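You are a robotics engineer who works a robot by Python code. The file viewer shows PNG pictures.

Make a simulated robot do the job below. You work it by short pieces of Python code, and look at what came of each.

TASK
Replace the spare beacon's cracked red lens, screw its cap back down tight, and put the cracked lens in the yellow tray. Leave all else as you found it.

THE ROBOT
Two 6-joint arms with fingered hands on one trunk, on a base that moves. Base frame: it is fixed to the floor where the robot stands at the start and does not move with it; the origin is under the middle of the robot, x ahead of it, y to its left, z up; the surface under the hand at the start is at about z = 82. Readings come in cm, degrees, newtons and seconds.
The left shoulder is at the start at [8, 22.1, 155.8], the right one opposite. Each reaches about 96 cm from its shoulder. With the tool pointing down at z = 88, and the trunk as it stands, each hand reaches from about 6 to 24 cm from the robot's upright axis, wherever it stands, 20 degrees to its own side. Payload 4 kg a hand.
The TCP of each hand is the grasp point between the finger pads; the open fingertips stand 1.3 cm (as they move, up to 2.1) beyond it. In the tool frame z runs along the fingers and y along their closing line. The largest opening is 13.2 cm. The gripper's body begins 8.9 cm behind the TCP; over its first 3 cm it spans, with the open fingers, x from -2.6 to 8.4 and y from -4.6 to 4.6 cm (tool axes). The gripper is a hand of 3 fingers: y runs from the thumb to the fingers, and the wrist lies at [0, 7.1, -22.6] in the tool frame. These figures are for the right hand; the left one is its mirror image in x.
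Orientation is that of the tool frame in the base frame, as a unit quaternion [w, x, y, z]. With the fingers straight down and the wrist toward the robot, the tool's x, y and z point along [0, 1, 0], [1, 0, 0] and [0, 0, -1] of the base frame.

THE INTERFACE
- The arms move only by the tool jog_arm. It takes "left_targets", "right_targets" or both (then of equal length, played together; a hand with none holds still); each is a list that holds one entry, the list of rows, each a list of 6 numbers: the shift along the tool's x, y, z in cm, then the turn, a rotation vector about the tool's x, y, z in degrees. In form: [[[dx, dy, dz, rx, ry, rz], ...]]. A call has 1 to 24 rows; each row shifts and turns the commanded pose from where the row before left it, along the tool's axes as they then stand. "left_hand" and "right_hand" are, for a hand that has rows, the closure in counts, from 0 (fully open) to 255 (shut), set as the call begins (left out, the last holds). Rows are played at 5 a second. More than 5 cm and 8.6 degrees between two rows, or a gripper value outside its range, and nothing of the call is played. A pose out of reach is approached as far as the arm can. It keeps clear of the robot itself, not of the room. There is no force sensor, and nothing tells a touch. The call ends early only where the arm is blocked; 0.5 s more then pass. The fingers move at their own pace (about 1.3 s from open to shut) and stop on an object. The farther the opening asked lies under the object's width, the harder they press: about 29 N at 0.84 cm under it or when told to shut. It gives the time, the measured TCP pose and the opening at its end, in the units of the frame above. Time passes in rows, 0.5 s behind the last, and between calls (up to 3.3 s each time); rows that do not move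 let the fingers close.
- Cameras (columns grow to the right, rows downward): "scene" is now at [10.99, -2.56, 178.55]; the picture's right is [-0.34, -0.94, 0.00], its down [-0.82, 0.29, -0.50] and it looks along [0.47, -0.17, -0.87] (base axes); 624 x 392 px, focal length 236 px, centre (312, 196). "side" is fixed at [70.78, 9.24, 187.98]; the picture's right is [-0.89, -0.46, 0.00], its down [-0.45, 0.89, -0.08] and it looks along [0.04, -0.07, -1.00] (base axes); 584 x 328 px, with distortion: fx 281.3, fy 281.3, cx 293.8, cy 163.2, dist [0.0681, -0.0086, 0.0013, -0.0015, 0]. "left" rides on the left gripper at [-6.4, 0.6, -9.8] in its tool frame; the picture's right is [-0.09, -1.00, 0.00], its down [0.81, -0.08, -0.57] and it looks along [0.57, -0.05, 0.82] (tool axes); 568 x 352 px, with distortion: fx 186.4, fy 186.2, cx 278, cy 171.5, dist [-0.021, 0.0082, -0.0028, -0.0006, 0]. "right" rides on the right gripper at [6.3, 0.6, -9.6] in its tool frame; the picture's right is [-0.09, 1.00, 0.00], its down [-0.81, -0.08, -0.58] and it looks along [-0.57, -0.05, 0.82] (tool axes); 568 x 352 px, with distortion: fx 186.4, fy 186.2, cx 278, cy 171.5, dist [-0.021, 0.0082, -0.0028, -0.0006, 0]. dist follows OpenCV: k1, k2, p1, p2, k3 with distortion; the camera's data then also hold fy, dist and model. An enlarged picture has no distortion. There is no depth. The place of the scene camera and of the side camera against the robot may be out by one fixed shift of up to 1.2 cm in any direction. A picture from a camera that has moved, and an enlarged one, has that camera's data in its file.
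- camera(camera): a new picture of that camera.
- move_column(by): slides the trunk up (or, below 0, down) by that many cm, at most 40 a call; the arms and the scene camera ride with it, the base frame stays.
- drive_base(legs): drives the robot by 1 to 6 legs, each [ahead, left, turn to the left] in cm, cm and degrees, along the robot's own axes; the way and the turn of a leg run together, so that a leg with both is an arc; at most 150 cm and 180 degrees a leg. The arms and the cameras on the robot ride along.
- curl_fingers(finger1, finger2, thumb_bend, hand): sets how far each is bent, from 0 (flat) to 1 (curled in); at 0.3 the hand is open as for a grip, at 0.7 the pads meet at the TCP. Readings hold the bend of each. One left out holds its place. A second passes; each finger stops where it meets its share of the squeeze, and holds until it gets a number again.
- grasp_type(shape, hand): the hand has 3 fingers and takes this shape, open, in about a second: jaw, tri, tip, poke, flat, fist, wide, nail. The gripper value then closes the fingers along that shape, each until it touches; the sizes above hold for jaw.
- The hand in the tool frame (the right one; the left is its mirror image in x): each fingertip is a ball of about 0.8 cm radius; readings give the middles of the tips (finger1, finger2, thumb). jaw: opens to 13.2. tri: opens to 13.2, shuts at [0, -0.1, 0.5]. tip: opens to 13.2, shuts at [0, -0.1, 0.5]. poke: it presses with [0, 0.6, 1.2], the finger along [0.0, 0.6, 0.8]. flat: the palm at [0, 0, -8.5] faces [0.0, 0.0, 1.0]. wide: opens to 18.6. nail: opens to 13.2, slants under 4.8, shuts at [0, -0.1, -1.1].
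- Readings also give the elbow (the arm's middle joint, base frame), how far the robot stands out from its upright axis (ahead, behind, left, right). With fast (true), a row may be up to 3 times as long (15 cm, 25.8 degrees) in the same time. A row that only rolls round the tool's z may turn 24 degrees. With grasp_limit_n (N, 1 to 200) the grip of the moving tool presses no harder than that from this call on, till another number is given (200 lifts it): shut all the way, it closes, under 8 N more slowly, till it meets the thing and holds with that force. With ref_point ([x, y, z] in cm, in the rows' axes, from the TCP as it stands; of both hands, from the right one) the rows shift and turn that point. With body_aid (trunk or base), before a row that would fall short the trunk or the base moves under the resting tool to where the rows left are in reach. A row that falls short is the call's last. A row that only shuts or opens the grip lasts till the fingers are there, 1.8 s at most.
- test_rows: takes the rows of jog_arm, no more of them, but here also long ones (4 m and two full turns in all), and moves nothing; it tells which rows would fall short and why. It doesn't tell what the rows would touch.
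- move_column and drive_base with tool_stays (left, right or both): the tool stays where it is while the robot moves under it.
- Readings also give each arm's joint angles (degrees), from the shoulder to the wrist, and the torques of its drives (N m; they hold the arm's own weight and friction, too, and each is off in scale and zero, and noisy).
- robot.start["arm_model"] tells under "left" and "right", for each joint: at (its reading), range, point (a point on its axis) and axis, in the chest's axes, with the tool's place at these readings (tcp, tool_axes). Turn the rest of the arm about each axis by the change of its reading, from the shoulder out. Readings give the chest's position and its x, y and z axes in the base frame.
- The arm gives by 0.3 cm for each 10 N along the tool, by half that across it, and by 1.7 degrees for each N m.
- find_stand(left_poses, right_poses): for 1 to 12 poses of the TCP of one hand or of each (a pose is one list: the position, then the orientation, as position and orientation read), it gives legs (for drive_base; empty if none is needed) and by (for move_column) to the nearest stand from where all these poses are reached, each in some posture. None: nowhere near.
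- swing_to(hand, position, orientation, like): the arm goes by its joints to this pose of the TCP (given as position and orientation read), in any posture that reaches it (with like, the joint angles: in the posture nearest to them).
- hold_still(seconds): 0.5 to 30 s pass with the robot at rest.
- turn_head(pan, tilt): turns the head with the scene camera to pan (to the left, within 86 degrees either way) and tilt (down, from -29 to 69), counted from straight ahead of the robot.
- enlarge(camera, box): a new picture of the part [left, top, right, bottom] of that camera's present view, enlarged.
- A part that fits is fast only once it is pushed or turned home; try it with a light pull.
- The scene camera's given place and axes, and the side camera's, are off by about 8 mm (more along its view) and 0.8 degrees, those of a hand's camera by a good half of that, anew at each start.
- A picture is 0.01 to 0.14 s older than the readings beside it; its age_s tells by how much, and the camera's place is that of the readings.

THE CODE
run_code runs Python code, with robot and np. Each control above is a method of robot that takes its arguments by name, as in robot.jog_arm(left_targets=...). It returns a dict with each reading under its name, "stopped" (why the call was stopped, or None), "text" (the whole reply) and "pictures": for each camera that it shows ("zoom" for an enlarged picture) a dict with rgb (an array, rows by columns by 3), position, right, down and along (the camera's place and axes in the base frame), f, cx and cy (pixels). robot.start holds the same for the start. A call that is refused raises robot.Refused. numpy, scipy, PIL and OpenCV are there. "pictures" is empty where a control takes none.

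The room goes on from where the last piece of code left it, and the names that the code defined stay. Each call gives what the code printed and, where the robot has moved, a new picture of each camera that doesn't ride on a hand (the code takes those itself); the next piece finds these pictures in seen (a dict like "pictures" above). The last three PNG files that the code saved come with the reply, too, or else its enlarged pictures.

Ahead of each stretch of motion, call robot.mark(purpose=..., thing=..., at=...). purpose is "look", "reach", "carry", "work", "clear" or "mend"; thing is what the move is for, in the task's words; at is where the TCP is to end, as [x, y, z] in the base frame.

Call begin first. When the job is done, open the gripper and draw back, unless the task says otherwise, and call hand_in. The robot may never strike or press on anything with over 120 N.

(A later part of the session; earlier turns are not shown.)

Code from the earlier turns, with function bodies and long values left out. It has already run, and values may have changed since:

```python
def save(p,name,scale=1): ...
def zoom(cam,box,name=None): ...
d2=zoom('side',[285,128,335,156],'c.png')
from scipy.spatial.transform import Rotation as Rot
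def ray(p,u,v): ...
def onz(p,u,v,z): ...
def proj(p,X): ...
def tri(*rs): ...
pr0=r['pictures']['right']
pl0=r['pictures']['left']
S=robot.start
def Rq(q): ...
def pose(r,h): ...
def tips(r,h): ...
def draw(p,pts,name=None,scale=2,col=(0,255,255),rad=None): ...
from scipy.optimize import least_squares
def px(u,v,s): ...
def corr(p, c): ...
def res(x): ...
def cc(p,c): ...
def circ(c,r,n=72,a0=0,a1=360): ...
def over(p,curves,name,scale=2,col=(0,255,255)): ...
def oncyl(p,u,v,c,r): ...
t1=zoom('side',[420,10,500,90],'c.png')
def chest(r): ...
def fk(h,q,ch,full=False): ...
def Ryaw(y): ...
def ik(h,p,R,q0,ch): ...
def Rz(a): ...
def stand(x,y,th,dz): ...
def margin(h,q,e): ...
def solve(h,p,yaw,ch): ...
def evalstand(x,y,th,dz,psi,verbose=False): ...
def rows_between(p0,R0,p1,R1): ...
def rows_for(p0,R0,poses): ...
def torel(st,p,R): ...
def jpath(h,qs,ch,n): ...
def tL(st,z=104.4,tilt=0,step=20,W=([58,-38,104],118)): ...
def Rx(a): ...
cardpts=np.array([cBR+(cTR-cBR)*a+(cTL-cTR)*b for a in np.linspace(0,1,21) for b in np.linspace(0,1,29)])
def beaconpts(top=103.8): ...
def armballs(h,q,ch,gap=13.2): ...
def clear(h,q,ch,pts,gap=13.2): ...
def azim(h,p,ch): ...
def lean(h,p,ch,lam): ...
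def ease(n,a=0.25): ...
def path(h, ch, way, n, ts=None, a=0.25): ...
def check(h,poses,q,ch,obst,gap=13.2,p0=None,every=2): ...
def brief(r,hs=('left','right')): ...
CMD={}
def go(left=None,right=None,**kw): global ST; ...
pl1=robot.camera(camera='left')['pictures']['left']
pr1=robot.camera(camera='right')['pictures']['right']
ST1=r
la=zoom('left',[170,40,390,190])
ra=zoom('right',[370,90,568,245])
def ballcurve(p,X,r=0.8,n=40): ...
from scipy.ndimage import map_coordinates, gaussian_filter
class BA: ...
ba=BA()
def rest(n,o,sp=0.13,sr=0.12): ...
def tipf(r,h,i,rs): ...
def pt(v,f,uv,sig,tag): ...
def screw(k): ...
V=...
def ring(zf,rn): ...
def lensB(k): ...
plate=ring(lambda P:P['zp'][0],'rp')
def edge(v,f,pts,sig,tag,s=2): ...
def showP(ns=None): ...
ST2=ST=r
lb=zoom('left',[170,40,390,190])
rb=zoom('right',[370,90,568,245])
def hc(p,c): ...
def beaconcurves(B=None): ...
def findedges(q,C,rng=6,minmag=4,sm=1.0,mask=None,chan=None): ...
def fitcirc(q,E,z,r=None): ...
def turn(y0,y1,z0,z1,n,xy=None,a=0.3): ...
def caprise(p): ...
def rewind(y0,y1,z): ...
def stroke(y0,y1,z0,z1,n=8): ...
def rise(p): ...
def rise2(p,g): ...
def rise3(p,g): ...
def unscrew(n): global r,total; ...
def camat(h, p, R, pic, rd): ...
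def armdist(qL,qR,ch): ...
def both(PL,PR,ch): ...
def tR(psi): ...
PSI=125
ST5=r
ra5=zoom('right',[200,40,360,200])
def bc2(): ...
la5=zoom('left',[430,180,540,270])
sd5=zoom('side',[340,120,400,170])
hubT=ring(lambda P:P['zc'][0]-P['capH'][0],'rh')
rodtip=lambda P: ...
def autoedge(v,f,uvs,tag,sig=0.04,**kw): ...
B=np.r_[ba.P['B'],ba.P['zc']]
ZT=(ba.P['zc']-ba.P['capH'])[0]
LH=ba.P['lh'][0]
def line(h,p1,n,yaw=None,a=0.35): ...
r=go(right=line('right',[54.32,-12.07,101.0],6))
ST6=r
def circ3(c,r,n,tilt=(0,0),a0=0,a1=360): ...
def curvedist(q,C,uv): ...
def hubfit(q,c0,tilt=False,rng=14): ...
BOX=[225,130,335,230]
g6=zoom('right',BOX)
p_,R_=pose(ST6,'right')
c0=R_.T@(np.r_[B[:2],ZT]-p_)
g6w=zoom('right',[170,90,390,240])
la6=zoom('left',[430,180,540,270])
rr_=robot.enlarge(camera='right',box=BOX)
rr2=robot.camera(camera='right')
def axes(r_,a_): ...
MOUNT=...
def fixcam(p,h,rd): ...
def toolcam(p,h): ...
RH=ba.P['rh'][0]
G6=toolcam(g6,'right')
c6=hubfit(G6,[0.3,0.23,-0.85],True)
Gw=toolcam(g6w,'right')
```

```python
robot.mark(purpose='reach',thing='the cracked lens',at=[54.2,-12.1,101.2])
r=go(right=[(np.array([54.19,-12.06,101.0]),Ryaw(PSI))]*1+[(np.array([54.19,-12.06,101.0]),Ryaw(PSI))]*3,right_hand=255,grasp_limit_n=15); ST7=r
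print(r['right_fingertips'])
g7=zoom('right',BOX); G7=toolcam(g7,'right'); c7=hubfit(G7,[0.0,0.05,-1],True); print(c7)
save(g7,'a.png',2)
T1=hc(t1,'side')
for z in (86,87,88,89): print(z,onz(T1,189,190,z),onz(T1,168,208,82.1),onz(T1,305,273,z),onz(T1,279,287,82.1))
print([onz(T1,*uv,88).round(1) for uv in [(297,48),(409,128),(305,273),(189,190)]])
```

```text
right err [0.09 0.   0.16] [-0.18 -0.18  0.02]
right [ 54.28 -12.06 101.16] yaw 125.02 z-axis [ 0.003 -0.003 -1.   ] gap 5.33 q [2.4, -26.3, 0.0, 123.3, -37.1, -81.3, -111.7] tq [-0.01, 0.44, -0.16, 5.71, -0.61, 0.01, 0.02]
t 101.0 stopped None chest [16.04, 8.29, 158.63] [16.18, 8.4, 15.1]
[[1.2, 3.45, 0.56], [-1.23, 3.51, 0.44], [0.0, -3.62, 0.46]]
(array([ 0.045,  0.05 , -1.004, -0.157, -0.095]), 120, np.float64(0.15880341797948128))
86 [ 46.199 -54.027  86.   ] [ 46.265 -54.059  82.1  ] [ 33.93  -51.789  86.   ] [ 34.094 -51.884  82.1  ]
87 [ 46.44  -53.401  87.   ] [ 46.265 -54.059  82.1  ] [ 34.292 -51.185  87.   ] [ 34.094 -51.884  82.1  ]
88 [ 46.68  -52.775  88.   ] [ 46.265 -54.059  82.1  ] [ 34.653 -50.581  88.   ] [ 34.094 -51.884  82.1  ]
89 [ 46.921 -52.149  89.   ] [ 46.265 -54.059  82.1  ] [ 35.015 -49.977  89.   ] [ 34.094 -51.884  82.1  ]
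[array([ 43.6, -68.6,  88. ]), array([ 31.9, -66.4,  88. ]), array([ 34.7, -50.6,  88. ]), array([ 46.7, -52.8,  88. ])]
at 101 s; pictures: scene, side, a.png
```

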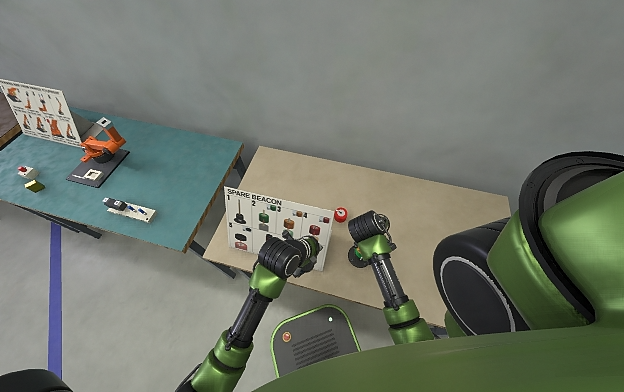

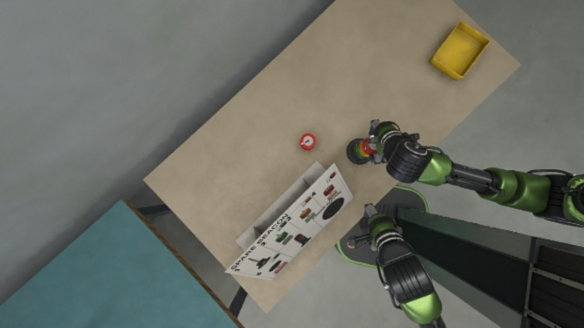

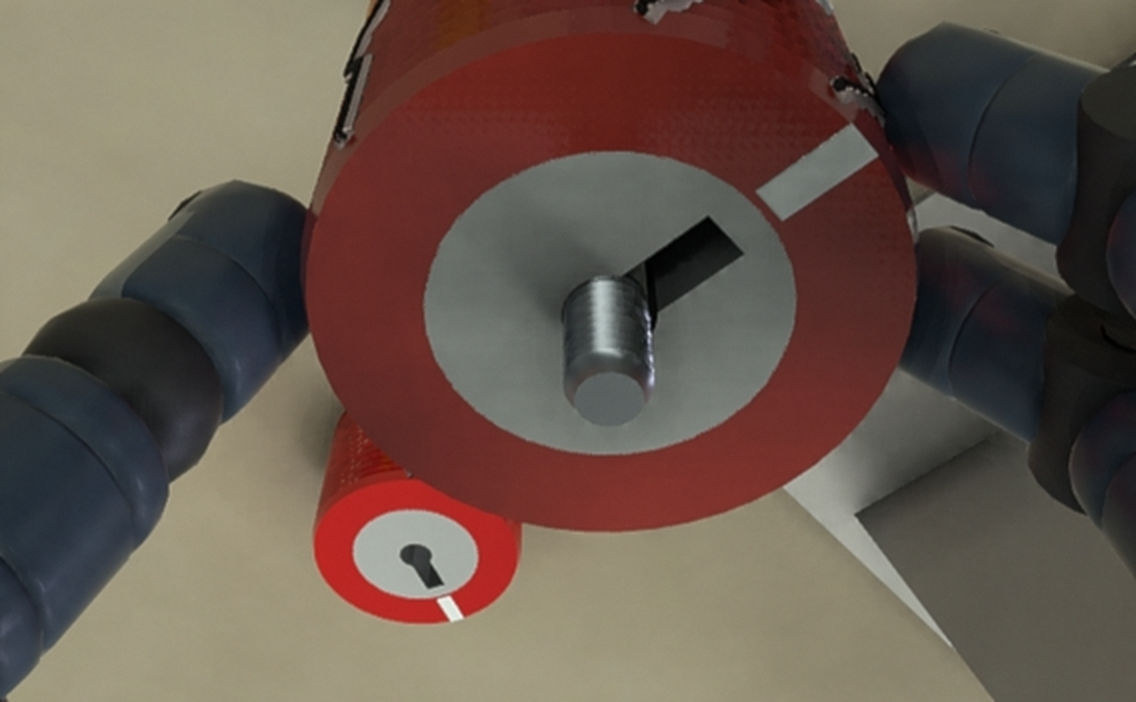

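```python
TRAY=np.array([38.7,-60.6]); ch2=chest(ST)
OLDCMD=CMD['right']; x0,y0,z0=OLDCMD[0]
PR=[(np.array([x0,y0,z0+d]),Ryaw(PSI)) for d in (0.3,1.0,2.0,3.2,4.5,5.8,6.8,7.4)]
PR+=path('right',ch2,[[x0,y0,z0+7.4,PSI,0],[54.2,-20,108,110,0],[52,-33,104,88,0],[45,-51,96,66,0],[*TRAY,92,55,0]],16,a=0.2)
check('right',PR,ST['right_joint angles'],ch2,{'card':cardpts,'beacon':beaconpts(97.7)},gap=5.4,p0=CMD['right'],every=3)
t=robot.test_rows(right_targets=[rows_for(*CMD['right'],PR[:23]+[PR[-1]])])['text']; print(t)
t2=robot.test_rows(right_targets=[rows_for(*CMD['right'],PR[1::2]+[(np.r_[TRAY,85.5],Ryaw(55))])])['text']; print(t2)
assert t.startswith('every') and t2.startswith('every')
print(np.linalg.norm(np.array(rows_for(*CMD['right'],PR))[:,:3],axis=1).max())
robot.mark(purpose='carry',thing='the cracked lens',at=[38.7,-60.6,85.9])
r=go(right=PR); ST8=r
g8=zoom('right',BOX); print(hubfit(toolcam(g8,'right'),c7[0][:3],True))
pr8=fixcam(robot.camera(camera='right')['pictures']['right'],'right',r); 
rim=[onz(T1,*uv,86.3) for uv in [(297,48),(409,128),(305,273),(189,190)]]
def poly(P,n=15): return np.vstack([np.linspace(P[i],P[(i+1)%len(P)],n) for i in range(len(P))])
over(hc(pr8,'right'),[poly(rim),circ([*TRAY,82.3],2.8,24)],'a.png')
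la8=zoom('left',[410,170,520,260]); save(la8,'b.png',2)
sd8=zoom('side',[340,120,400,170]); save(sd8,'c.png',2)
```

```text
3 [ 54.2 -12.1 103. ] [   2  -26    0  126  -37  -84 -114] 0.0 step 1.0 0.0 card 10.3 fing beacon 4.2 fing
6 [ 54.2 -12.1 106.8] [   2  -25    0  132  -37  -90 -118] 0.0 step 1.3 0.0 card 10.9 fing beacon 7.9 fing
9 [ 54.2 -12.9 108.4] [   4  -24    0  134  -37  -92 -120] 0.0 step 0.8 1.6 card 11.7 fing beacon 9.5 fing
12 [ 54.1 -21.7 107.8] [  25  -21    0  131  -35  -89 -123] 0.0 step 3.4 6.2 card 18.6 fing beacon 9.4 fing
15 [ 52.2 -32.1 104.3] [  46  -16    0  121  -34  -83 -123] 0.0 step 3.9 5.6 card 27.2 wrist beacon 14.2 fing
18 [ 48.6 -43.2  99.6] [  65   -8    0  106  -33  -75 -123] 0.0 step 4.4 4.5 card 29.2 fore beacon 22.1 fore
21 [ 43.2 -54.1  94.7] [  80    4    0   85  -34  -67 -120] 0.0 step 4.3 4.2 card 29.8 elbow beacon 23.3 fore
24 [ 38.7 -60.6  92. ] [  88   14    0   69  -36  -60 -116] 0.0 step 1.1 0.9 card 32.6 elbow beacon 25.6 elbow
every row is in reach
right fingertips at the last pose, as now bent (base frame): [[39.9, -57.1, 91.6], [41.8, -58.4, 91.6], [36.8, -63.6, 91.7]]
every row is in reach
right fingertips at the last pose, as now bent (base frame): [[39.9, -57.1, 85.1], [41.8, -58.4, 85.1], [36.8, -63.6, 85.2]]
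4.429672807417852
right err [0.22 0.03 0.07] [ 0.26 -0.32  0.09]
right [ 38.92 -60.57  92.07] yaw 55.09 z-axis [ 0.006  0.004 -1.   ] gap 4.62 q [88.3, 13.5, 0.0, 69.0, -35.1, -60.4, -116.4] tq [0.26, 14.26, 0.01, 5.86, -0.57, 0.17, 0.12]
t 106.3 stopped None chest [16.04, 8.13, 158.63] [16.17, 8.4, 15.1]
(array([-0.156,  0.04 , -0.97 ,  0.572,  0.23 ]), 120, np.float64(0.153942445533316))
at 106 s; pictures: scene, side, a.png, b.png, c.png
```

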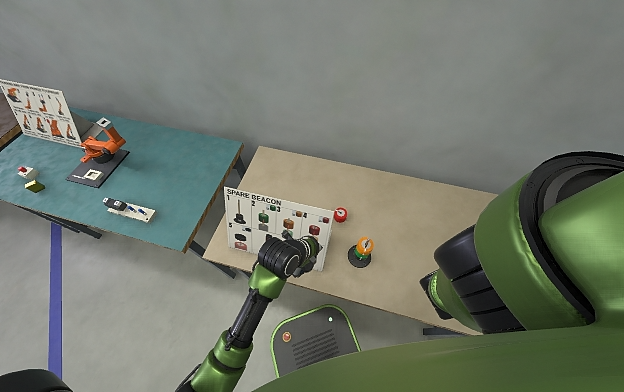

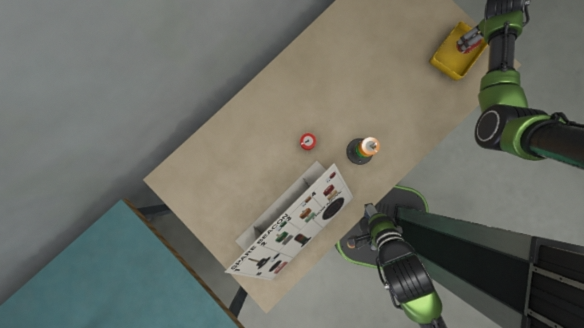

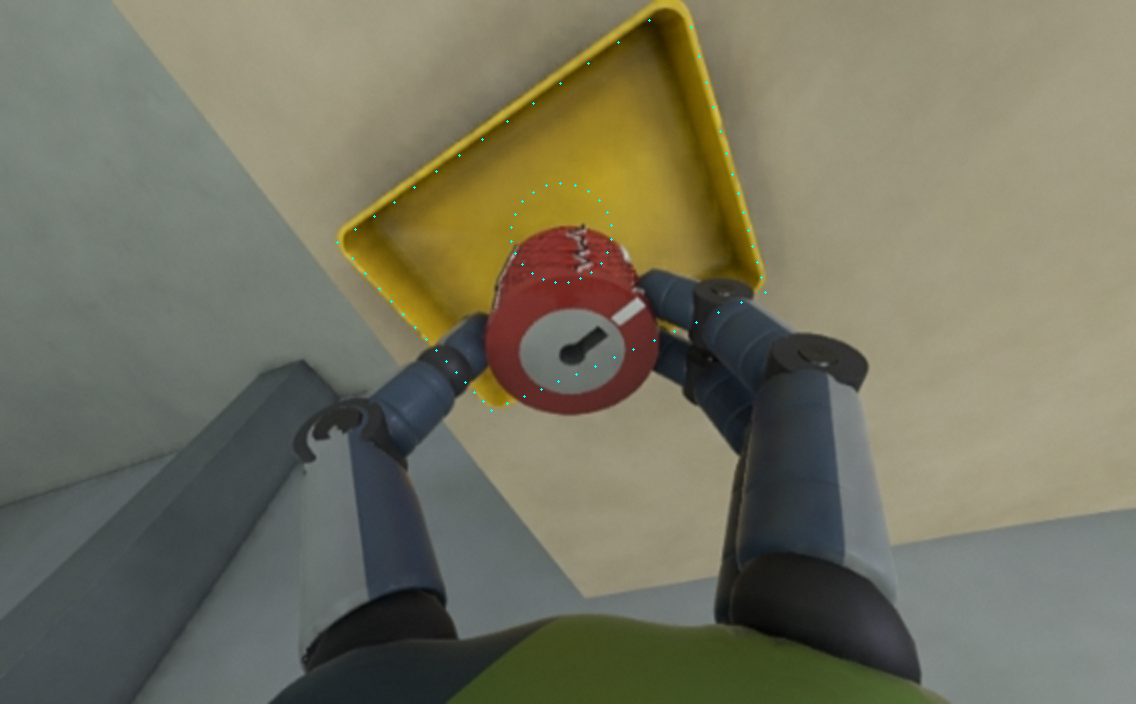

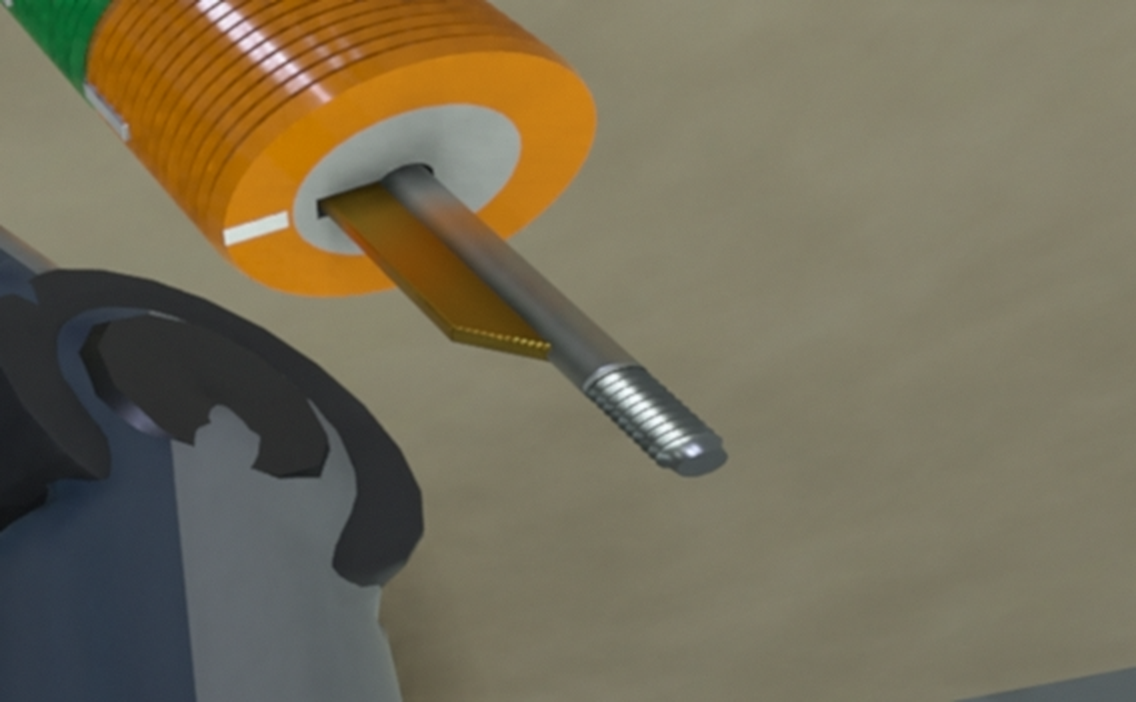

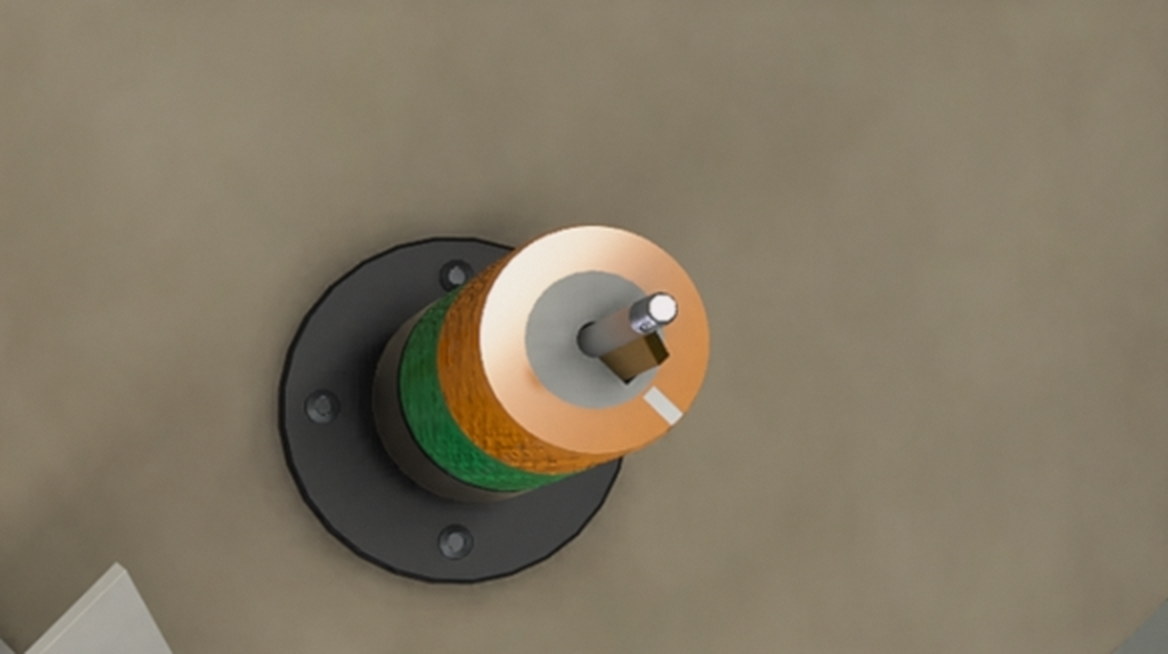

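```python
r=go(right=line('right',[38.4,-60.7,85.78],6)); ST9=r
g9=zoom('right',BOX); print(hubfit(toolcam(g9,'right'),[-0.15,0.04,-0.97],True))
def markang(q,c,guess,frame_sign=1):
    # angle of the white mark on a lens top with middle c (camera and c in one frame)
    im=np.asarray(q['rgb'],float)[...,1:].mean(2); A=guess+np.arange(-14,14.01,0.2); v=[]
    Rm=Rot.from_rotvec(np.radians([c[3],c[4],0])) if len(c)>3 else Rot.identity()
    for a in A:
        P=np.array(c[:3])+Rm.apply(np.outer(np.linspace(2.0,2.6,7),[np.cos(np.radians(a)),np.sin(np.radians(a)),0])); U=proj(q,P)
        v.append(map_coordinates(im,U.T[::-1],order=1).mean())
    v=np.array(v); w=np.clip((v-np.percentile(v,15))/(v.max()-np.percentile(v,15))-0.3,0,0.4); return (A@w)/w.sum()
print('old lens mark in tool', markang(toolcam(g7,'right'),c7[0],55), markang(toolcam(g6,'right'),c6[0],55))
SD8=hc(sd8,'side'); D2=hc(d2,'side')
for uv in [(663,407),(630,381),(667,358)]: print(uv,[ (np.degrees(np.arctan2(*(onz(SD8,*px(*uv,2),z)-B)[1::-1])).round(1)) for z in (97.66,100.6)])
cO=onz(SD8,*px(595,340,2),97.66); print(cO,'orange mark',np.degrees(np.arctan2(*(onz(SD8,*px(663,407,2),97.66)-cO)[1::-1])))
L0=ba.P['lens'].copy(); cN=onz(D2,270,149,L0[2]); print('new mark',markang(D2,cN,52))
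G7w=hc(fixcam(g7,'right',ST7),'right'); cN2=onz(G7w,*px(415,553,2),L0[2]); print(cN2,markang(G7w,cN2,52))
```

```text
right err [ 0.15 -0.17  0.2 ] [ 0.01 -0.36  0.09]
right [ 38.55 -60.87  85.98] yaw 55.09 z-axis [ 0.006  0.    -1.   ] gap 4.62 q [88.7, 18.0, 0.0, 51.6, -40.6, -49.8, -107.1] tq [0.3, 13.61, -0.71, 3.6, -0.43, 0.0, 0.17]
t 108.0 stopped None chest [15.99, 8.22, 158.52] [16.18, 8.4, 15.1]
(array([-0.156,  0.027, -1.01 ,  0.129,  0.184]), 120, np.float64(0.16505858017516295))
old lens mark in tool 54.36249388842957 54.271883398013365
(663, 407) [np.float64(161.2), np.float64(137.5)]
(630, 381) [np.float64(155.9), np.float64(115.6)]
(667, 358) [np.float64(-166.9), np.float64(164.1)]
[ 54.213 -12.092  97.66 ] orange mark 161.45894150585582
new mark 51.47811097345941
[73.127 -6.316 86.599] 50.98467137630498
at 108 s; pictures: scene, side, 160_zoom.png
```

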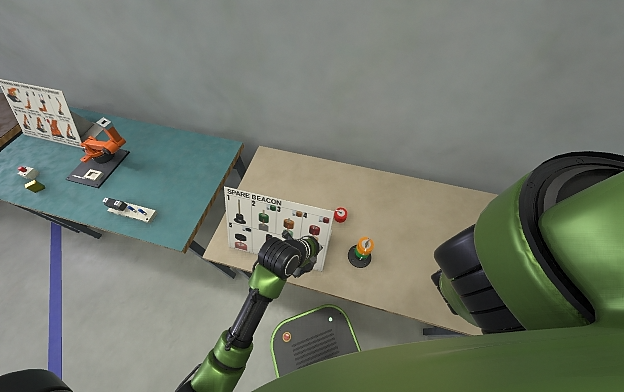

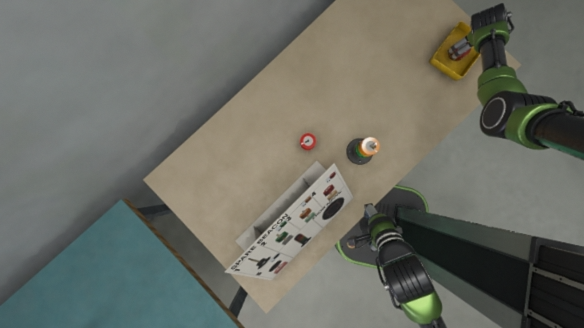

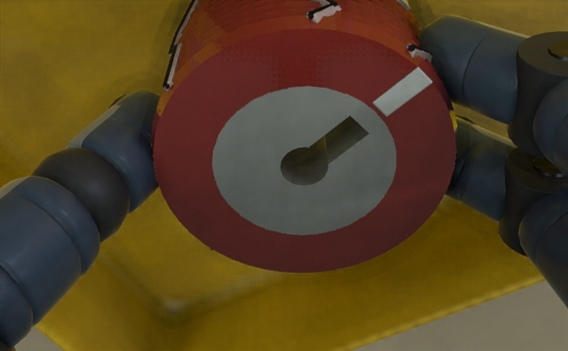

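```python
PSI0=15.6; ch2=chest(ST); x0,y0,z0=CMD['right'][0]; LX,LY=73.1-0.1,-6.32+0.05
PR=[CMD['right']]+[(np.array([x0,y0,z0+d]),Ryaw(55)) for d in (0.5,1.8,3.5)]
PR+=path('right',ch2,[[x0,y0,z0+3.5,55,0],[41,-58.5,91.5,53,0],[56,-45,92.5,42,0],[68,-25,91,28,0],[LX,LY,89.3,PSI0,0]],19,a=0.2)
OB2={'card':cardpts,'beacon':np.vstack([beaconpts(97.7),[[*B[:2],z] for z in range(98,104)]])}
check('right',PR,ST['right_joint angles'],ch2,OB2,gap=8.3,p0=CMD['right'],every=2)
print(both([CMD['left']]*len(PR),PR,ch2))
t=robot.test_rows(right_targets=[rows_for(*CMD['right'],PR+[(np.array([LX,LY,85.45]),Ryaw(PSI0))])])['text']; print(t)
print(solve('right',[LX+.1,LY,85.6],PSI0,ch2),np.linalg.norm(np.array(rows_for(*CMD['right'],PR))[:,:3],axis=1).max())
```

```text
2 [ 38.4 -60.7  86.3] [  88   17    0   53  -41  -51 -107] 0.0 step 0.5 0.0 card 33.8 elbow beacon 24.3 elbow
4 [ 38.4 -60.7  89.3] [  88   15    0   62  -38  -56 -112] 0.0 step 1.7 0.0 card 33.1 elbow beacon 23.6 elbow
6 [ 40.5 -58.9  91.3] [  85   12    0   69  -38  -63 -111] 0.0 step 2.5 1.2 card 31.8 elbow beacon 22.5 elbow
8 [ 46.2 -54.2  92.1] [  75   10    0   74  -40  -73 -101] 0.0 step 4.1 2.2 card 29.7 elbow beacon 20.9 elbow
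10 [ 52.6 -48.6  92.5] [ 64   9   0  75 -40 -84 -89] 0.0 step 4.3 2.3 card 27.8 elbow beacon 17.8 fore
12 [ 58.  -42.4  92.4] [ 53   9   0  75 -39 -93 -77] 0.0 step 4.0 2.4 card 25.3 fore beacon 15.0 fore
14 [ 62.7 -35.6  92. ] [  42   11    0   72  -36 -102  -64] 0.0 step 4.2 2.5 card 21.6 fore beacon 12.4 fore
16 [ 66.7 -28.3  91.3] [  32   14    0   67  -30 -108  -50] 0.0 step 4.1 2.5 card 17.6 fore beacon 10.1 cam
18 [ 69.5 -20.8  90.6] [  23   17    0   61  -22 -112  -35] 0.0 step 4.0 2.6 card 12.9 fore beacon 9.2 cam
20 [ 71.7 -13.   89.9] [  14   22    0   53  -13 -113  -20] 0.0 step 4.1 2.6 card 8.7 fore beacon 9.2 fing
22 [72.9 -7.1 89.4] [   8   26    0   45   -7 -111   -9] 0.0 step 2.4 1.5 card 6.4 fore beacon 10.4 fing
23 [73.  -6.3 89.3] [   8   27    0   44   -6 -110   -8] 0.0 step 0.9 0.5 card 6.2 fore beacon 10.8 fing
((np.float64(8.5), 'body', 'elbow'), (np.float64(8.5), 'body', 'elbow'))
every row is in reach
right fingertips at the last pose, as now bent (base frame): [[75.8, -4.3, 85.1], [76.5, -6.6, 85.1], [70.2, -7.1, 85.3]]
(array([  7.586,  36.246,   0.   ,  19.222,  -5.244, -95.323,  -6.599]), np.float64(2.842170943040401e-14)) 4.290391950938223
at 108 s; pictures: scene, side
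```

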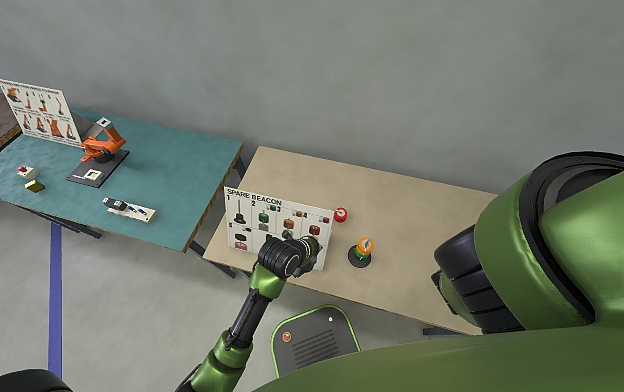

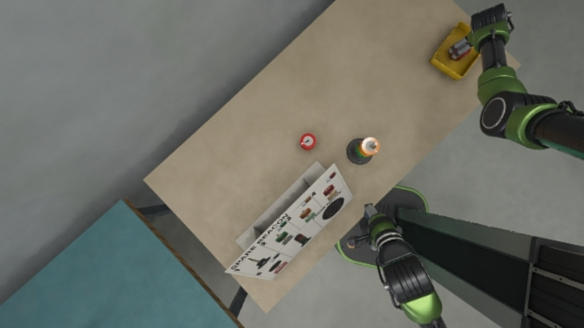

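```python
robot.mark(purpose='clear',thing='the cracked lens',at=[38.5,-60.8,89.4])
r=go(right=PR[:4],right_hand=95)
robot.mark(purpose='reach',thing='the spare red lens',at=[73.1,-6.3,85.7])
r=go(right=PR[4:]); ST10=r
g10=zoom('right',[235,90,345,190]); G10=toolcam(g10,'right')
p_,R_=pose(r,'right'); c0=R_.T@(L0-p_); print('expected',c0)
c10=hubfit(G10,c0); print(c10,hubfit(G10,c10[0][:3],True),markang(G10,c10[0],54))
over(G10,[circ3(c10[0][:3],RH,72)],'a.png')
t9=zoom('side',[420,10,500,90],'b.png')
```

```text
right err [ 0.24 -0.09 -0.07] [ 0.04 -0.25  0.09]
right [ 38.64 -60.79  89.21] yaw 55.09 z-axis [ 0.004  0.001 -1.   ] gap 8.12 q [88.7, 15.2, 0.0, 61.5, -37.2, -55.3, -112.8] tq [0.63, 14.74, -0.63, 5.73, -0.43, -0.05, 0.07]
t 110.4 stopped None chest [15.95, 8.09, 158.5] [16.18, 8.4, 15.1]
right err [ 0.17 -0.17  0.15] [-0.05 -0.25  0.09]
right [73.17 -6.44 89.45] yaw 15.69 z-axis [ 0.004 -0.001 -1.   ] gap 8.12 q [7.9, 25.2, 0.0, 46.9, -5.8, -111.5, -8.4] tq [0.48, 16.58, -0.52, 3.64, -0.12, -0.55, 0.06]
t 114.6 stopped None chest [16.31, 8.31, 158.61] [16.18, 8.4, 15.1]
expected [ 0.147 -0.053  2.851]
(array([ 0.158, -0.115,  2.787,  0.   ,  0.   ]), 120, np.float64(0.1056220228425838)) (array([ 0.16 , -0.116,  2.783, -0.093,  0.068]), 120, np.float64(0.10261892306395046)) 53.92014362400385
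at 115 s; pictures: scene, side, a.png, b.png
```

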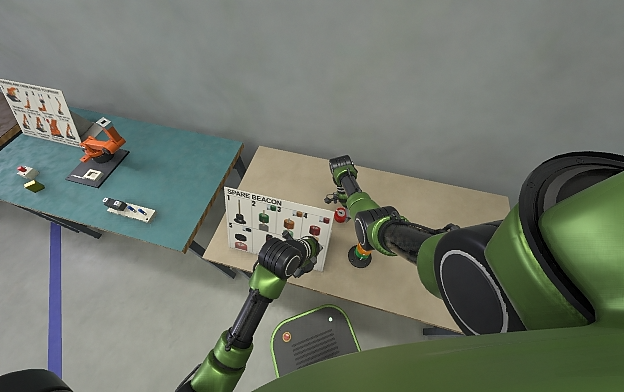

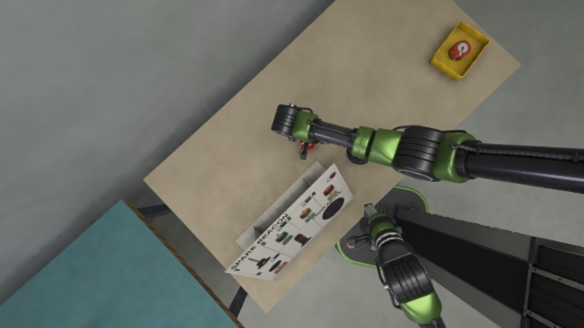

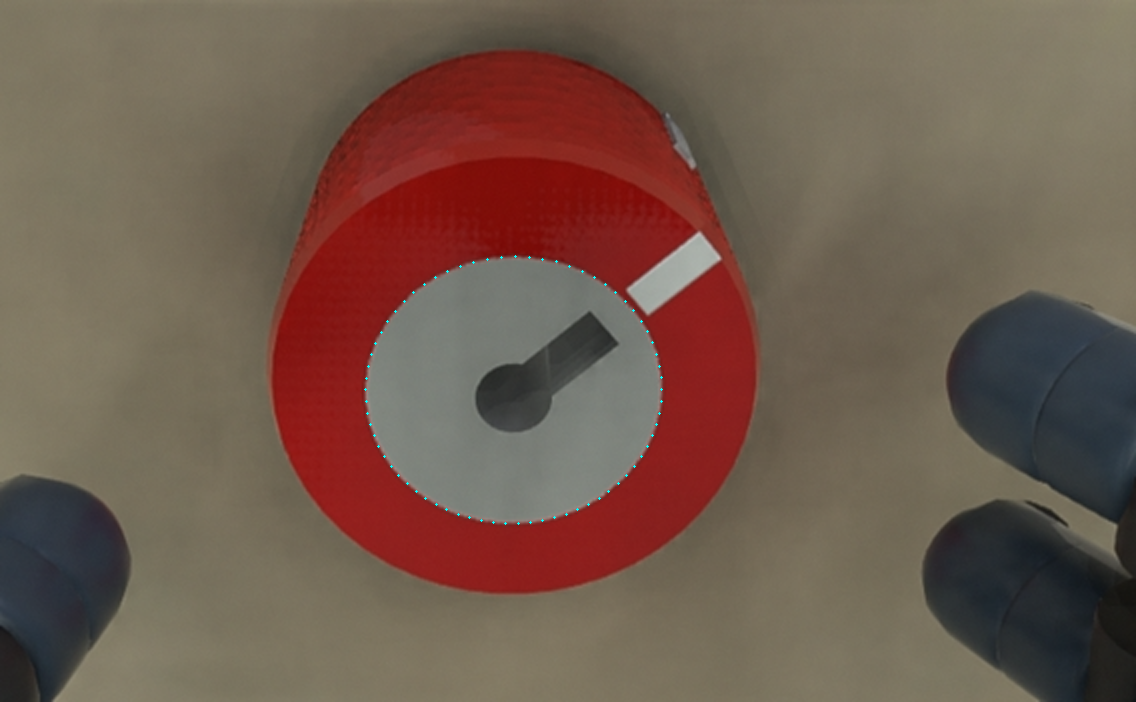

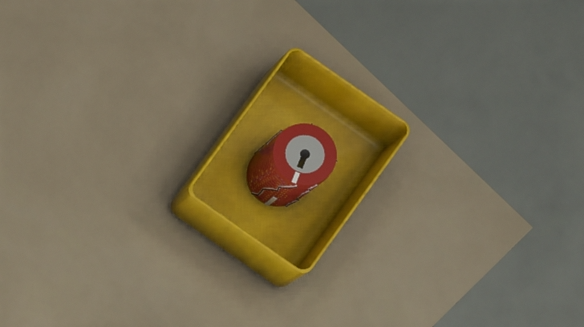

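```python
p_,R_=CMD['right']; tgt=p_+R_@np.array([0.18,-0.15,3.72]); print(tgt)
r=go(right=line('right',tgt,5,yaw=PSI0+0.3))
g11=zoom('right',BOX); c11=hubfit(toolcam(g11,'right'),[0,0.03,-0.95],True); print(c11)
assert np.abs(c11[0][:2]).max()<0.4 and abs(c11[0][2]+0.95)<0.4
r=go(right=[CMD['right']]*2,right_hand=255,grasp_limit_n=20); ST12=r; print(r['right_fingertips'])
g12=zoom('right',BOX); G12=toolcam(g12,'right'); c12=hubfit(G12,c11[0][:3],True); print(c12,markang(G12,c12[0],54))
save(g12,'a.png',2)
```

```text
[72.807 -6.137 85.58 ]
right err [ 0.08 -0.02  0.19] [ 0.02 -0.16 -0.21]
right [72.89 -6.16 85.77] yaw 15.69 z-axis [ 0.003  0.    -1.   ] gap 8.12 q [7.6, 30.8, 0.0, 30.4, -5.2, -100.6, -7.2] tq [-0.63, 17.57, -0.74, 2.98, -0.12, -0.5, 0.02]
t 116.1 stopped None chest [16.3, 8.3, 158.61] [16.18, 8.4, 15.1]
(array([-0.167,  0.032, -0.839,  0.009, -0.278]), 120, np.float64(0.1272128178947491))
right err [ 0.07 -0.02  0.17] [ 0.02 -0.16 -0.21]
right [72.88 -6.16 85.75] yaw 15.69 z-axis [ 0.003  0.    -1.   ] gap 4.98 q [7.6, 30.8, 0.0, 30.3, -5.2, -100.5, -7.2] tq [-0.1, 16.64, -0.2, 3.58, -0.17, -0.62, 0.07]
t 118.4 stopped None chest [16.31, 8.31, 158.61] [16.18, 8.4, 15.1]
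[[1.14, 3.33, 0.41], [-1.2, 3.4, 0.5], [0.04, -3.18, 0.34]]
(array([-0.206,  0.198, -0.922,  1.478, -0.03 ]), 120, np.float64(0.1387479777648453)) 53.80422958054305
at 118 s; pictures: scene, side, a.png
```

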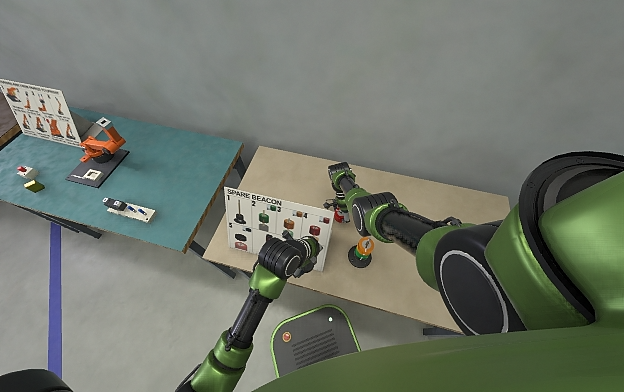

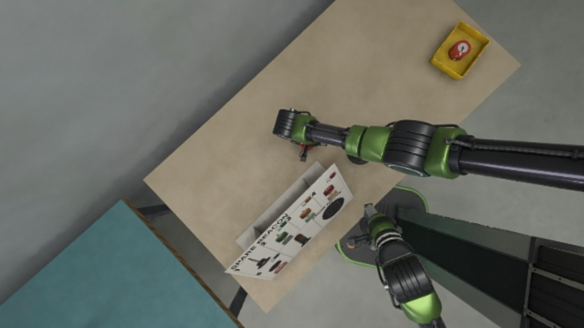

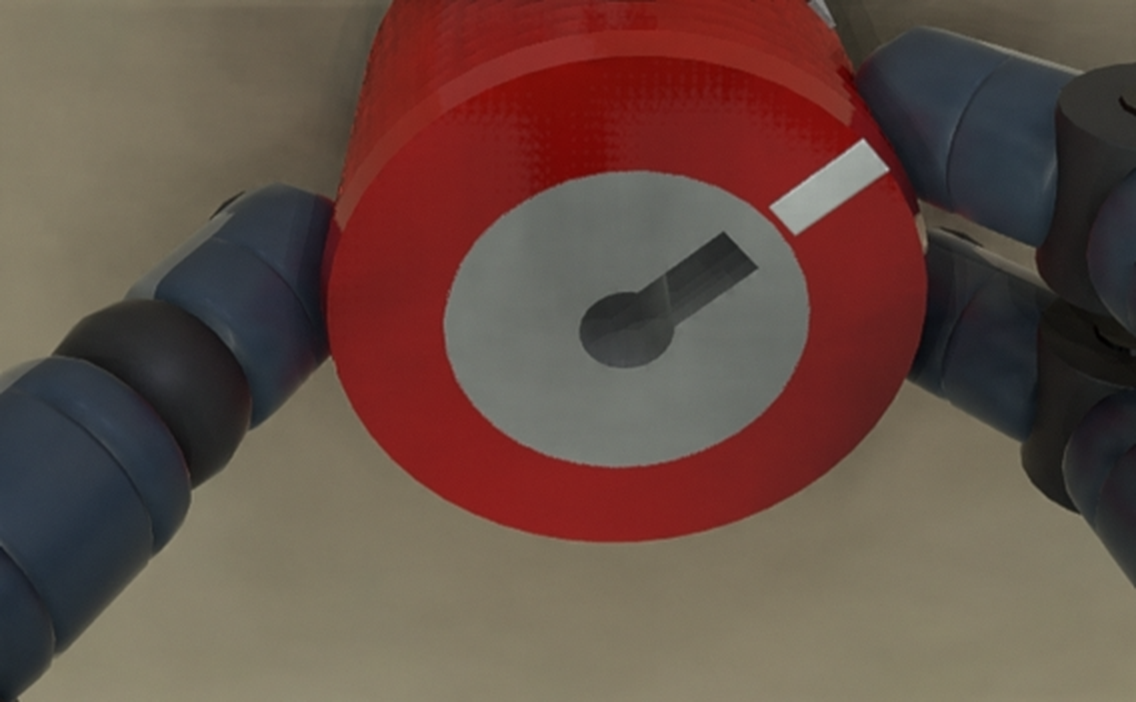

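```python
ch2=chest(ST); x0,y0,z0=CMD['right'][0]
def aim(c,mark,axis_xy,zbottom,keyang=160.6):
    # tool pose that puts the held lens upright, its bottom hole at axis_xy, zbottom and its mark at keyang
    Rl=Rot.from_rotvec(np.radians([c[3],c[4],0])).as_matrix()
    bot=np.array(c[:3])+Rl@[0,0,LH]
    R=Ryaw(keyang+mark-90)@Rl.T
    return np.r_[axis_xy,zbottom]-R@bot,R
B=np.r_[ba.P['B'],ba.P['zc']]; OFF=np.array([0.06,-0.03,0.17])
pa,Ra=aim(c12[0],53.8,B[:2],104.7); print(pa); pa=pa-OFF
PR=[(np.array([x0,y0,z0+d]),Ryaw(15.9)) for d in (0.4,1.3)]
P2=path('right',ch2,[[x0,y0,z0+1.3,15.9,0],[72.3,-9,89.5,36,0],[70,-14,94.5,66,0],[66,-17.5,102,96,0],[61,-17,107.8,114,0],[*pa,124.4,0]],22,a=0.2)
dR=Ra@Ryaw(124.4).T; w=Rot.from_matrix(dR).as_rotvec()
P2=[(p,Rot.from_rotvec(w*min(1,max(0,(i-10)/10))).as_matrix()@R) for i,(p,R) in enumerate(P2)]
PR+=P2
check('right',PR,ST['right_joint angles'],ch2,OB2,gap=5,p0=CMD['right'],every=1)
print('lens to beacon',min(np.linalg.norm(OB2['beacon']-(p+R@v),axis=1).min() for p,R in PR for v in circ([0,0,3.6],2.8,12)))
print(both([CMD['left']]*len(PR),PR,ch2))
t=robot.test_rows(right_targets=[rows_for(*CMD['right'],PR)])['text']; print(t)
t=robot.test_rows(right_targets=[rows_for(*CMD['right'],PR[1::2]+[(pa-[0,0,k],Ra) for k in (2,4,6,7.5)])])['text']; print(t)
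```

```text
[ 54.119 -12.358 108.298]
1 [72.8 -6.1 86. ] [   7   32    0   29   -5 -100   -7] 0.0 step 0.4 0.0 card 5.6 fore beacon 11.9 fing
2 [72.8 -6.1 86.9] [   7   29    0   35   -5 -104   -7] 0.0 step 0.9 0.0 card 5.5 fore beacon 11.9 fing
3 [72.8 -6.3 87. ] [   7   29    0   36   -6 -104   -9] 0.0 step 0.2 1.2 card 5.5 fore beacon 11.8 fing
4 [72.8 -6.7 87.4] [   7   28    0   39   -8 -106  -12] 0.0 step 0.6 3.3 card 5.4 fore beacon 11.7 fing
5 [72.6 -7.4 88. ] [   8   26    0   43  -12 -107  -17] 0.0 step 1.0 5.0 card 5.4 fore beacon 11.4 fing
6 [72.5 -8.3 88.9] [   8   23    0   49  -16 -109  -24] 0.0 step 1.2 6.1 card 5.4 fore beacon 11.0 fore
7 [72.2 -9.3 89.8] [   8   21    0   54  -20 -110  -31] 0.0 step 1.3 6.4 card 5.5 fore beacon 10.5 fore
8 [ 71.9 -10.3  90.7] [   8   18    0   60  -25 -110  -39] 0.0 step 1.5 6.3 card 5.8 fore beacon 10.2 fore
9 [ 71.4 -11.5  91.7] [   9   16    0   65  -28 -109  -47] 0.0 step 1.6 6.3 card 6.1 fore beacon 9.9 cam
10 [ 70.9 -12.5  92.8] [  10   13    0   71  -32 -108  -55] 0.0 step 1.6 6.2 card 6.6 fore beacon 9.1 cam
11 [ 70.3 -13.5  93.9] [  10   10    0   76  -35 -107  -62] 0.0 step 1.6 6.2 card 7.3 fore beacon 8.7 cam
12 [ 69.7 -14.4  95.1] [  11    8    0   81  -37 -105  -69] 0.0 step 1.6 6.1 card 8.2 fore beacon 7.8 cam
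13 [ 69.  -15.4  96.5] [  12    5    0   87  -39 -103  -77] 0.0 step 1.8 6.1 card 9.2 fore beacon 7.4 cam
14 [ 68.3 -16.3  98. ] [  13    3    0   92  -40 -101  -85] 0.0 step 1.9 6.1 card 10.5 fore beacon 7.6 cam
15 [ 67.5 -17.   99.6] [ 14   1   0  97 -40 -99 -92] 0.0 step 1.9 6.0 card 11.9 wrist beacon 8.4 cam
16 [ 66.5 -17.4 101.2] [ 14  -2   0 103 -40 -97 -99] 0.0 step 1.9 5.9 card 12.7 fing beacon 8.0 fing
17 [ 65.4 -17.5 102.9] [  15   -4    0  108  -39  -96 -105] 0.0 step 2.1 5.8 card 12.4 fing beacon 7.7 fing
18 [ 64.1 -17.4 105.1] [  15   -7    0  114  -38  -95 -112] 0.0 step 2.6 5.8 card 12.0 fing beacon 7.4 fing
19 [ 62.5 -17.2 107.1] [  15   -9    0  120  -37  -95 -118] 0.0 step 2.5 5.5 card 12.0 fing beacon 6.3 fing
20 [ 60.6 -16.9 107.8] [  15  -13    0  125  -35  -93 -122] 0.0 step 2.1 4.8 card 12.2 fing beacon 5.1 fing
21 [ 58.3 -15.7 108. ] [  12  -17    0  129  -34  -92 -124] 0.0 step 2.6 4.1 card 11.9 fing beacon 3.6 fing
22 [ 56.2 -14.  108.1] [   9  -21    0  132  -34  -91 -123] 0.0 step 2.7 3.0 card 11.5 fing beacon 3.4 fing
23 [ 54.6 -12.8 108.1] [   5  -23    0  133  -35  -92 -121] 0.0 step 2.0 1.8 card 11.4 fing beacon 4.1 fing
24 [ 54.1 -12.3 108.1] [   4  -24    0  134  -35  -92 -120] 0.0 step 0.7 0.6 card 11.5 fing beacon 4.4 fing
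lens to beacon 1.6439402852668807
((np.float64(8.1), 'body', 'elbow'), (np.float64(11.9), 'body', 'wrist'))
every row is in reach
right fingertips at the last pose, as now bent (base frame): [[51.3, -10.3, 107.8], [53.2, -8.8, 107.8], [55.9, -14.9, 107.8]]
every row is in reach
right fingertips at the last pose, as now bent (base frame): [[51.3, -10.3, 100.3], [53.2, -8.8, 100.3], [56.0, -15.0, 100.3]]
at 118 s; pictures: scene, side
```

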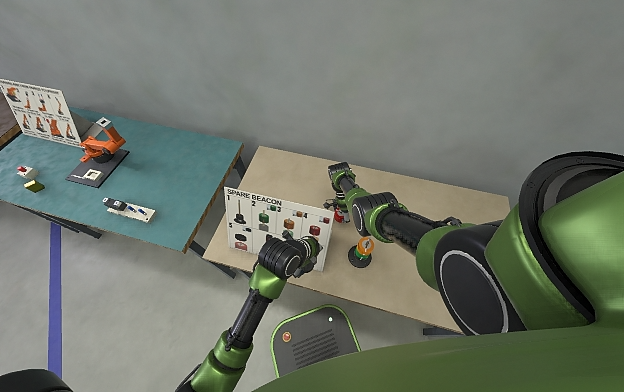

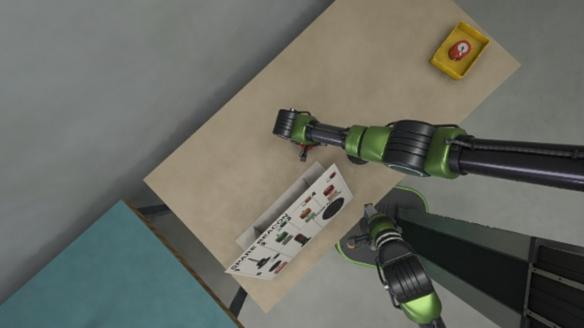

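```python
robot.mark(purpose='carry',thing='the spare red lens',at=[54.1,-12.3,101.2])
r=go(right=PR); ST13=r
g13=zoom('right',BOX); G13=toolcam(g13,'right'); c13=hubfit(G13,c12[0][:3],True); m13=markang(G13,c13[0],54); print(c13,m13)
g13b=zoom('right',[240,45,335,140]); G13b=toolcam(g13b,'right')
p_,R_=pose(r,'right'); ZO=ZT-LH
def tl(X): return (np.atleast_2d(X)-p_)@R_
over(G13b,[tl(circ([*B[:2],ZO],RH)),tl(circ([*B[:2],ZO],2.79)),tl(plate(ba.P,0)[::5])]+[tl(screw(k)(ba.P)) for k in range(4)],'a.png')
la13=zoom('left',[440,185,560,285]); save(la13,'b.png',2)
sd13=zoom('side',[340,120,400,170]); save(sd13,'c.png',2)
```

```text
right err [ 0.11  0.16 -0.01] [-0.02 -0.02  0.04]
right [ 54.17 -12.17 108.12] yaw 124.44 z-axis [-0.015  0.021 -1.   ] gap 4.97 q [4.1, -24.5, 0.0, 134.2, -35.0, -91.7, -120.2] tq [0.35, 1.56, -0.31, 5.0, -0.58, 0.24, 0.03]
t 124.5 stopped None chest [16.07, 8.29, 158.62] [16.18, 8.4, 15.1]
(array([-0.221,  0.164, -0.906,  0.943, -0.259]), 120, np.float64(0.16083291258679352)) 53.790901102103355
at 124 s; pictures: scene, side, a.png, b.png, c.png
```

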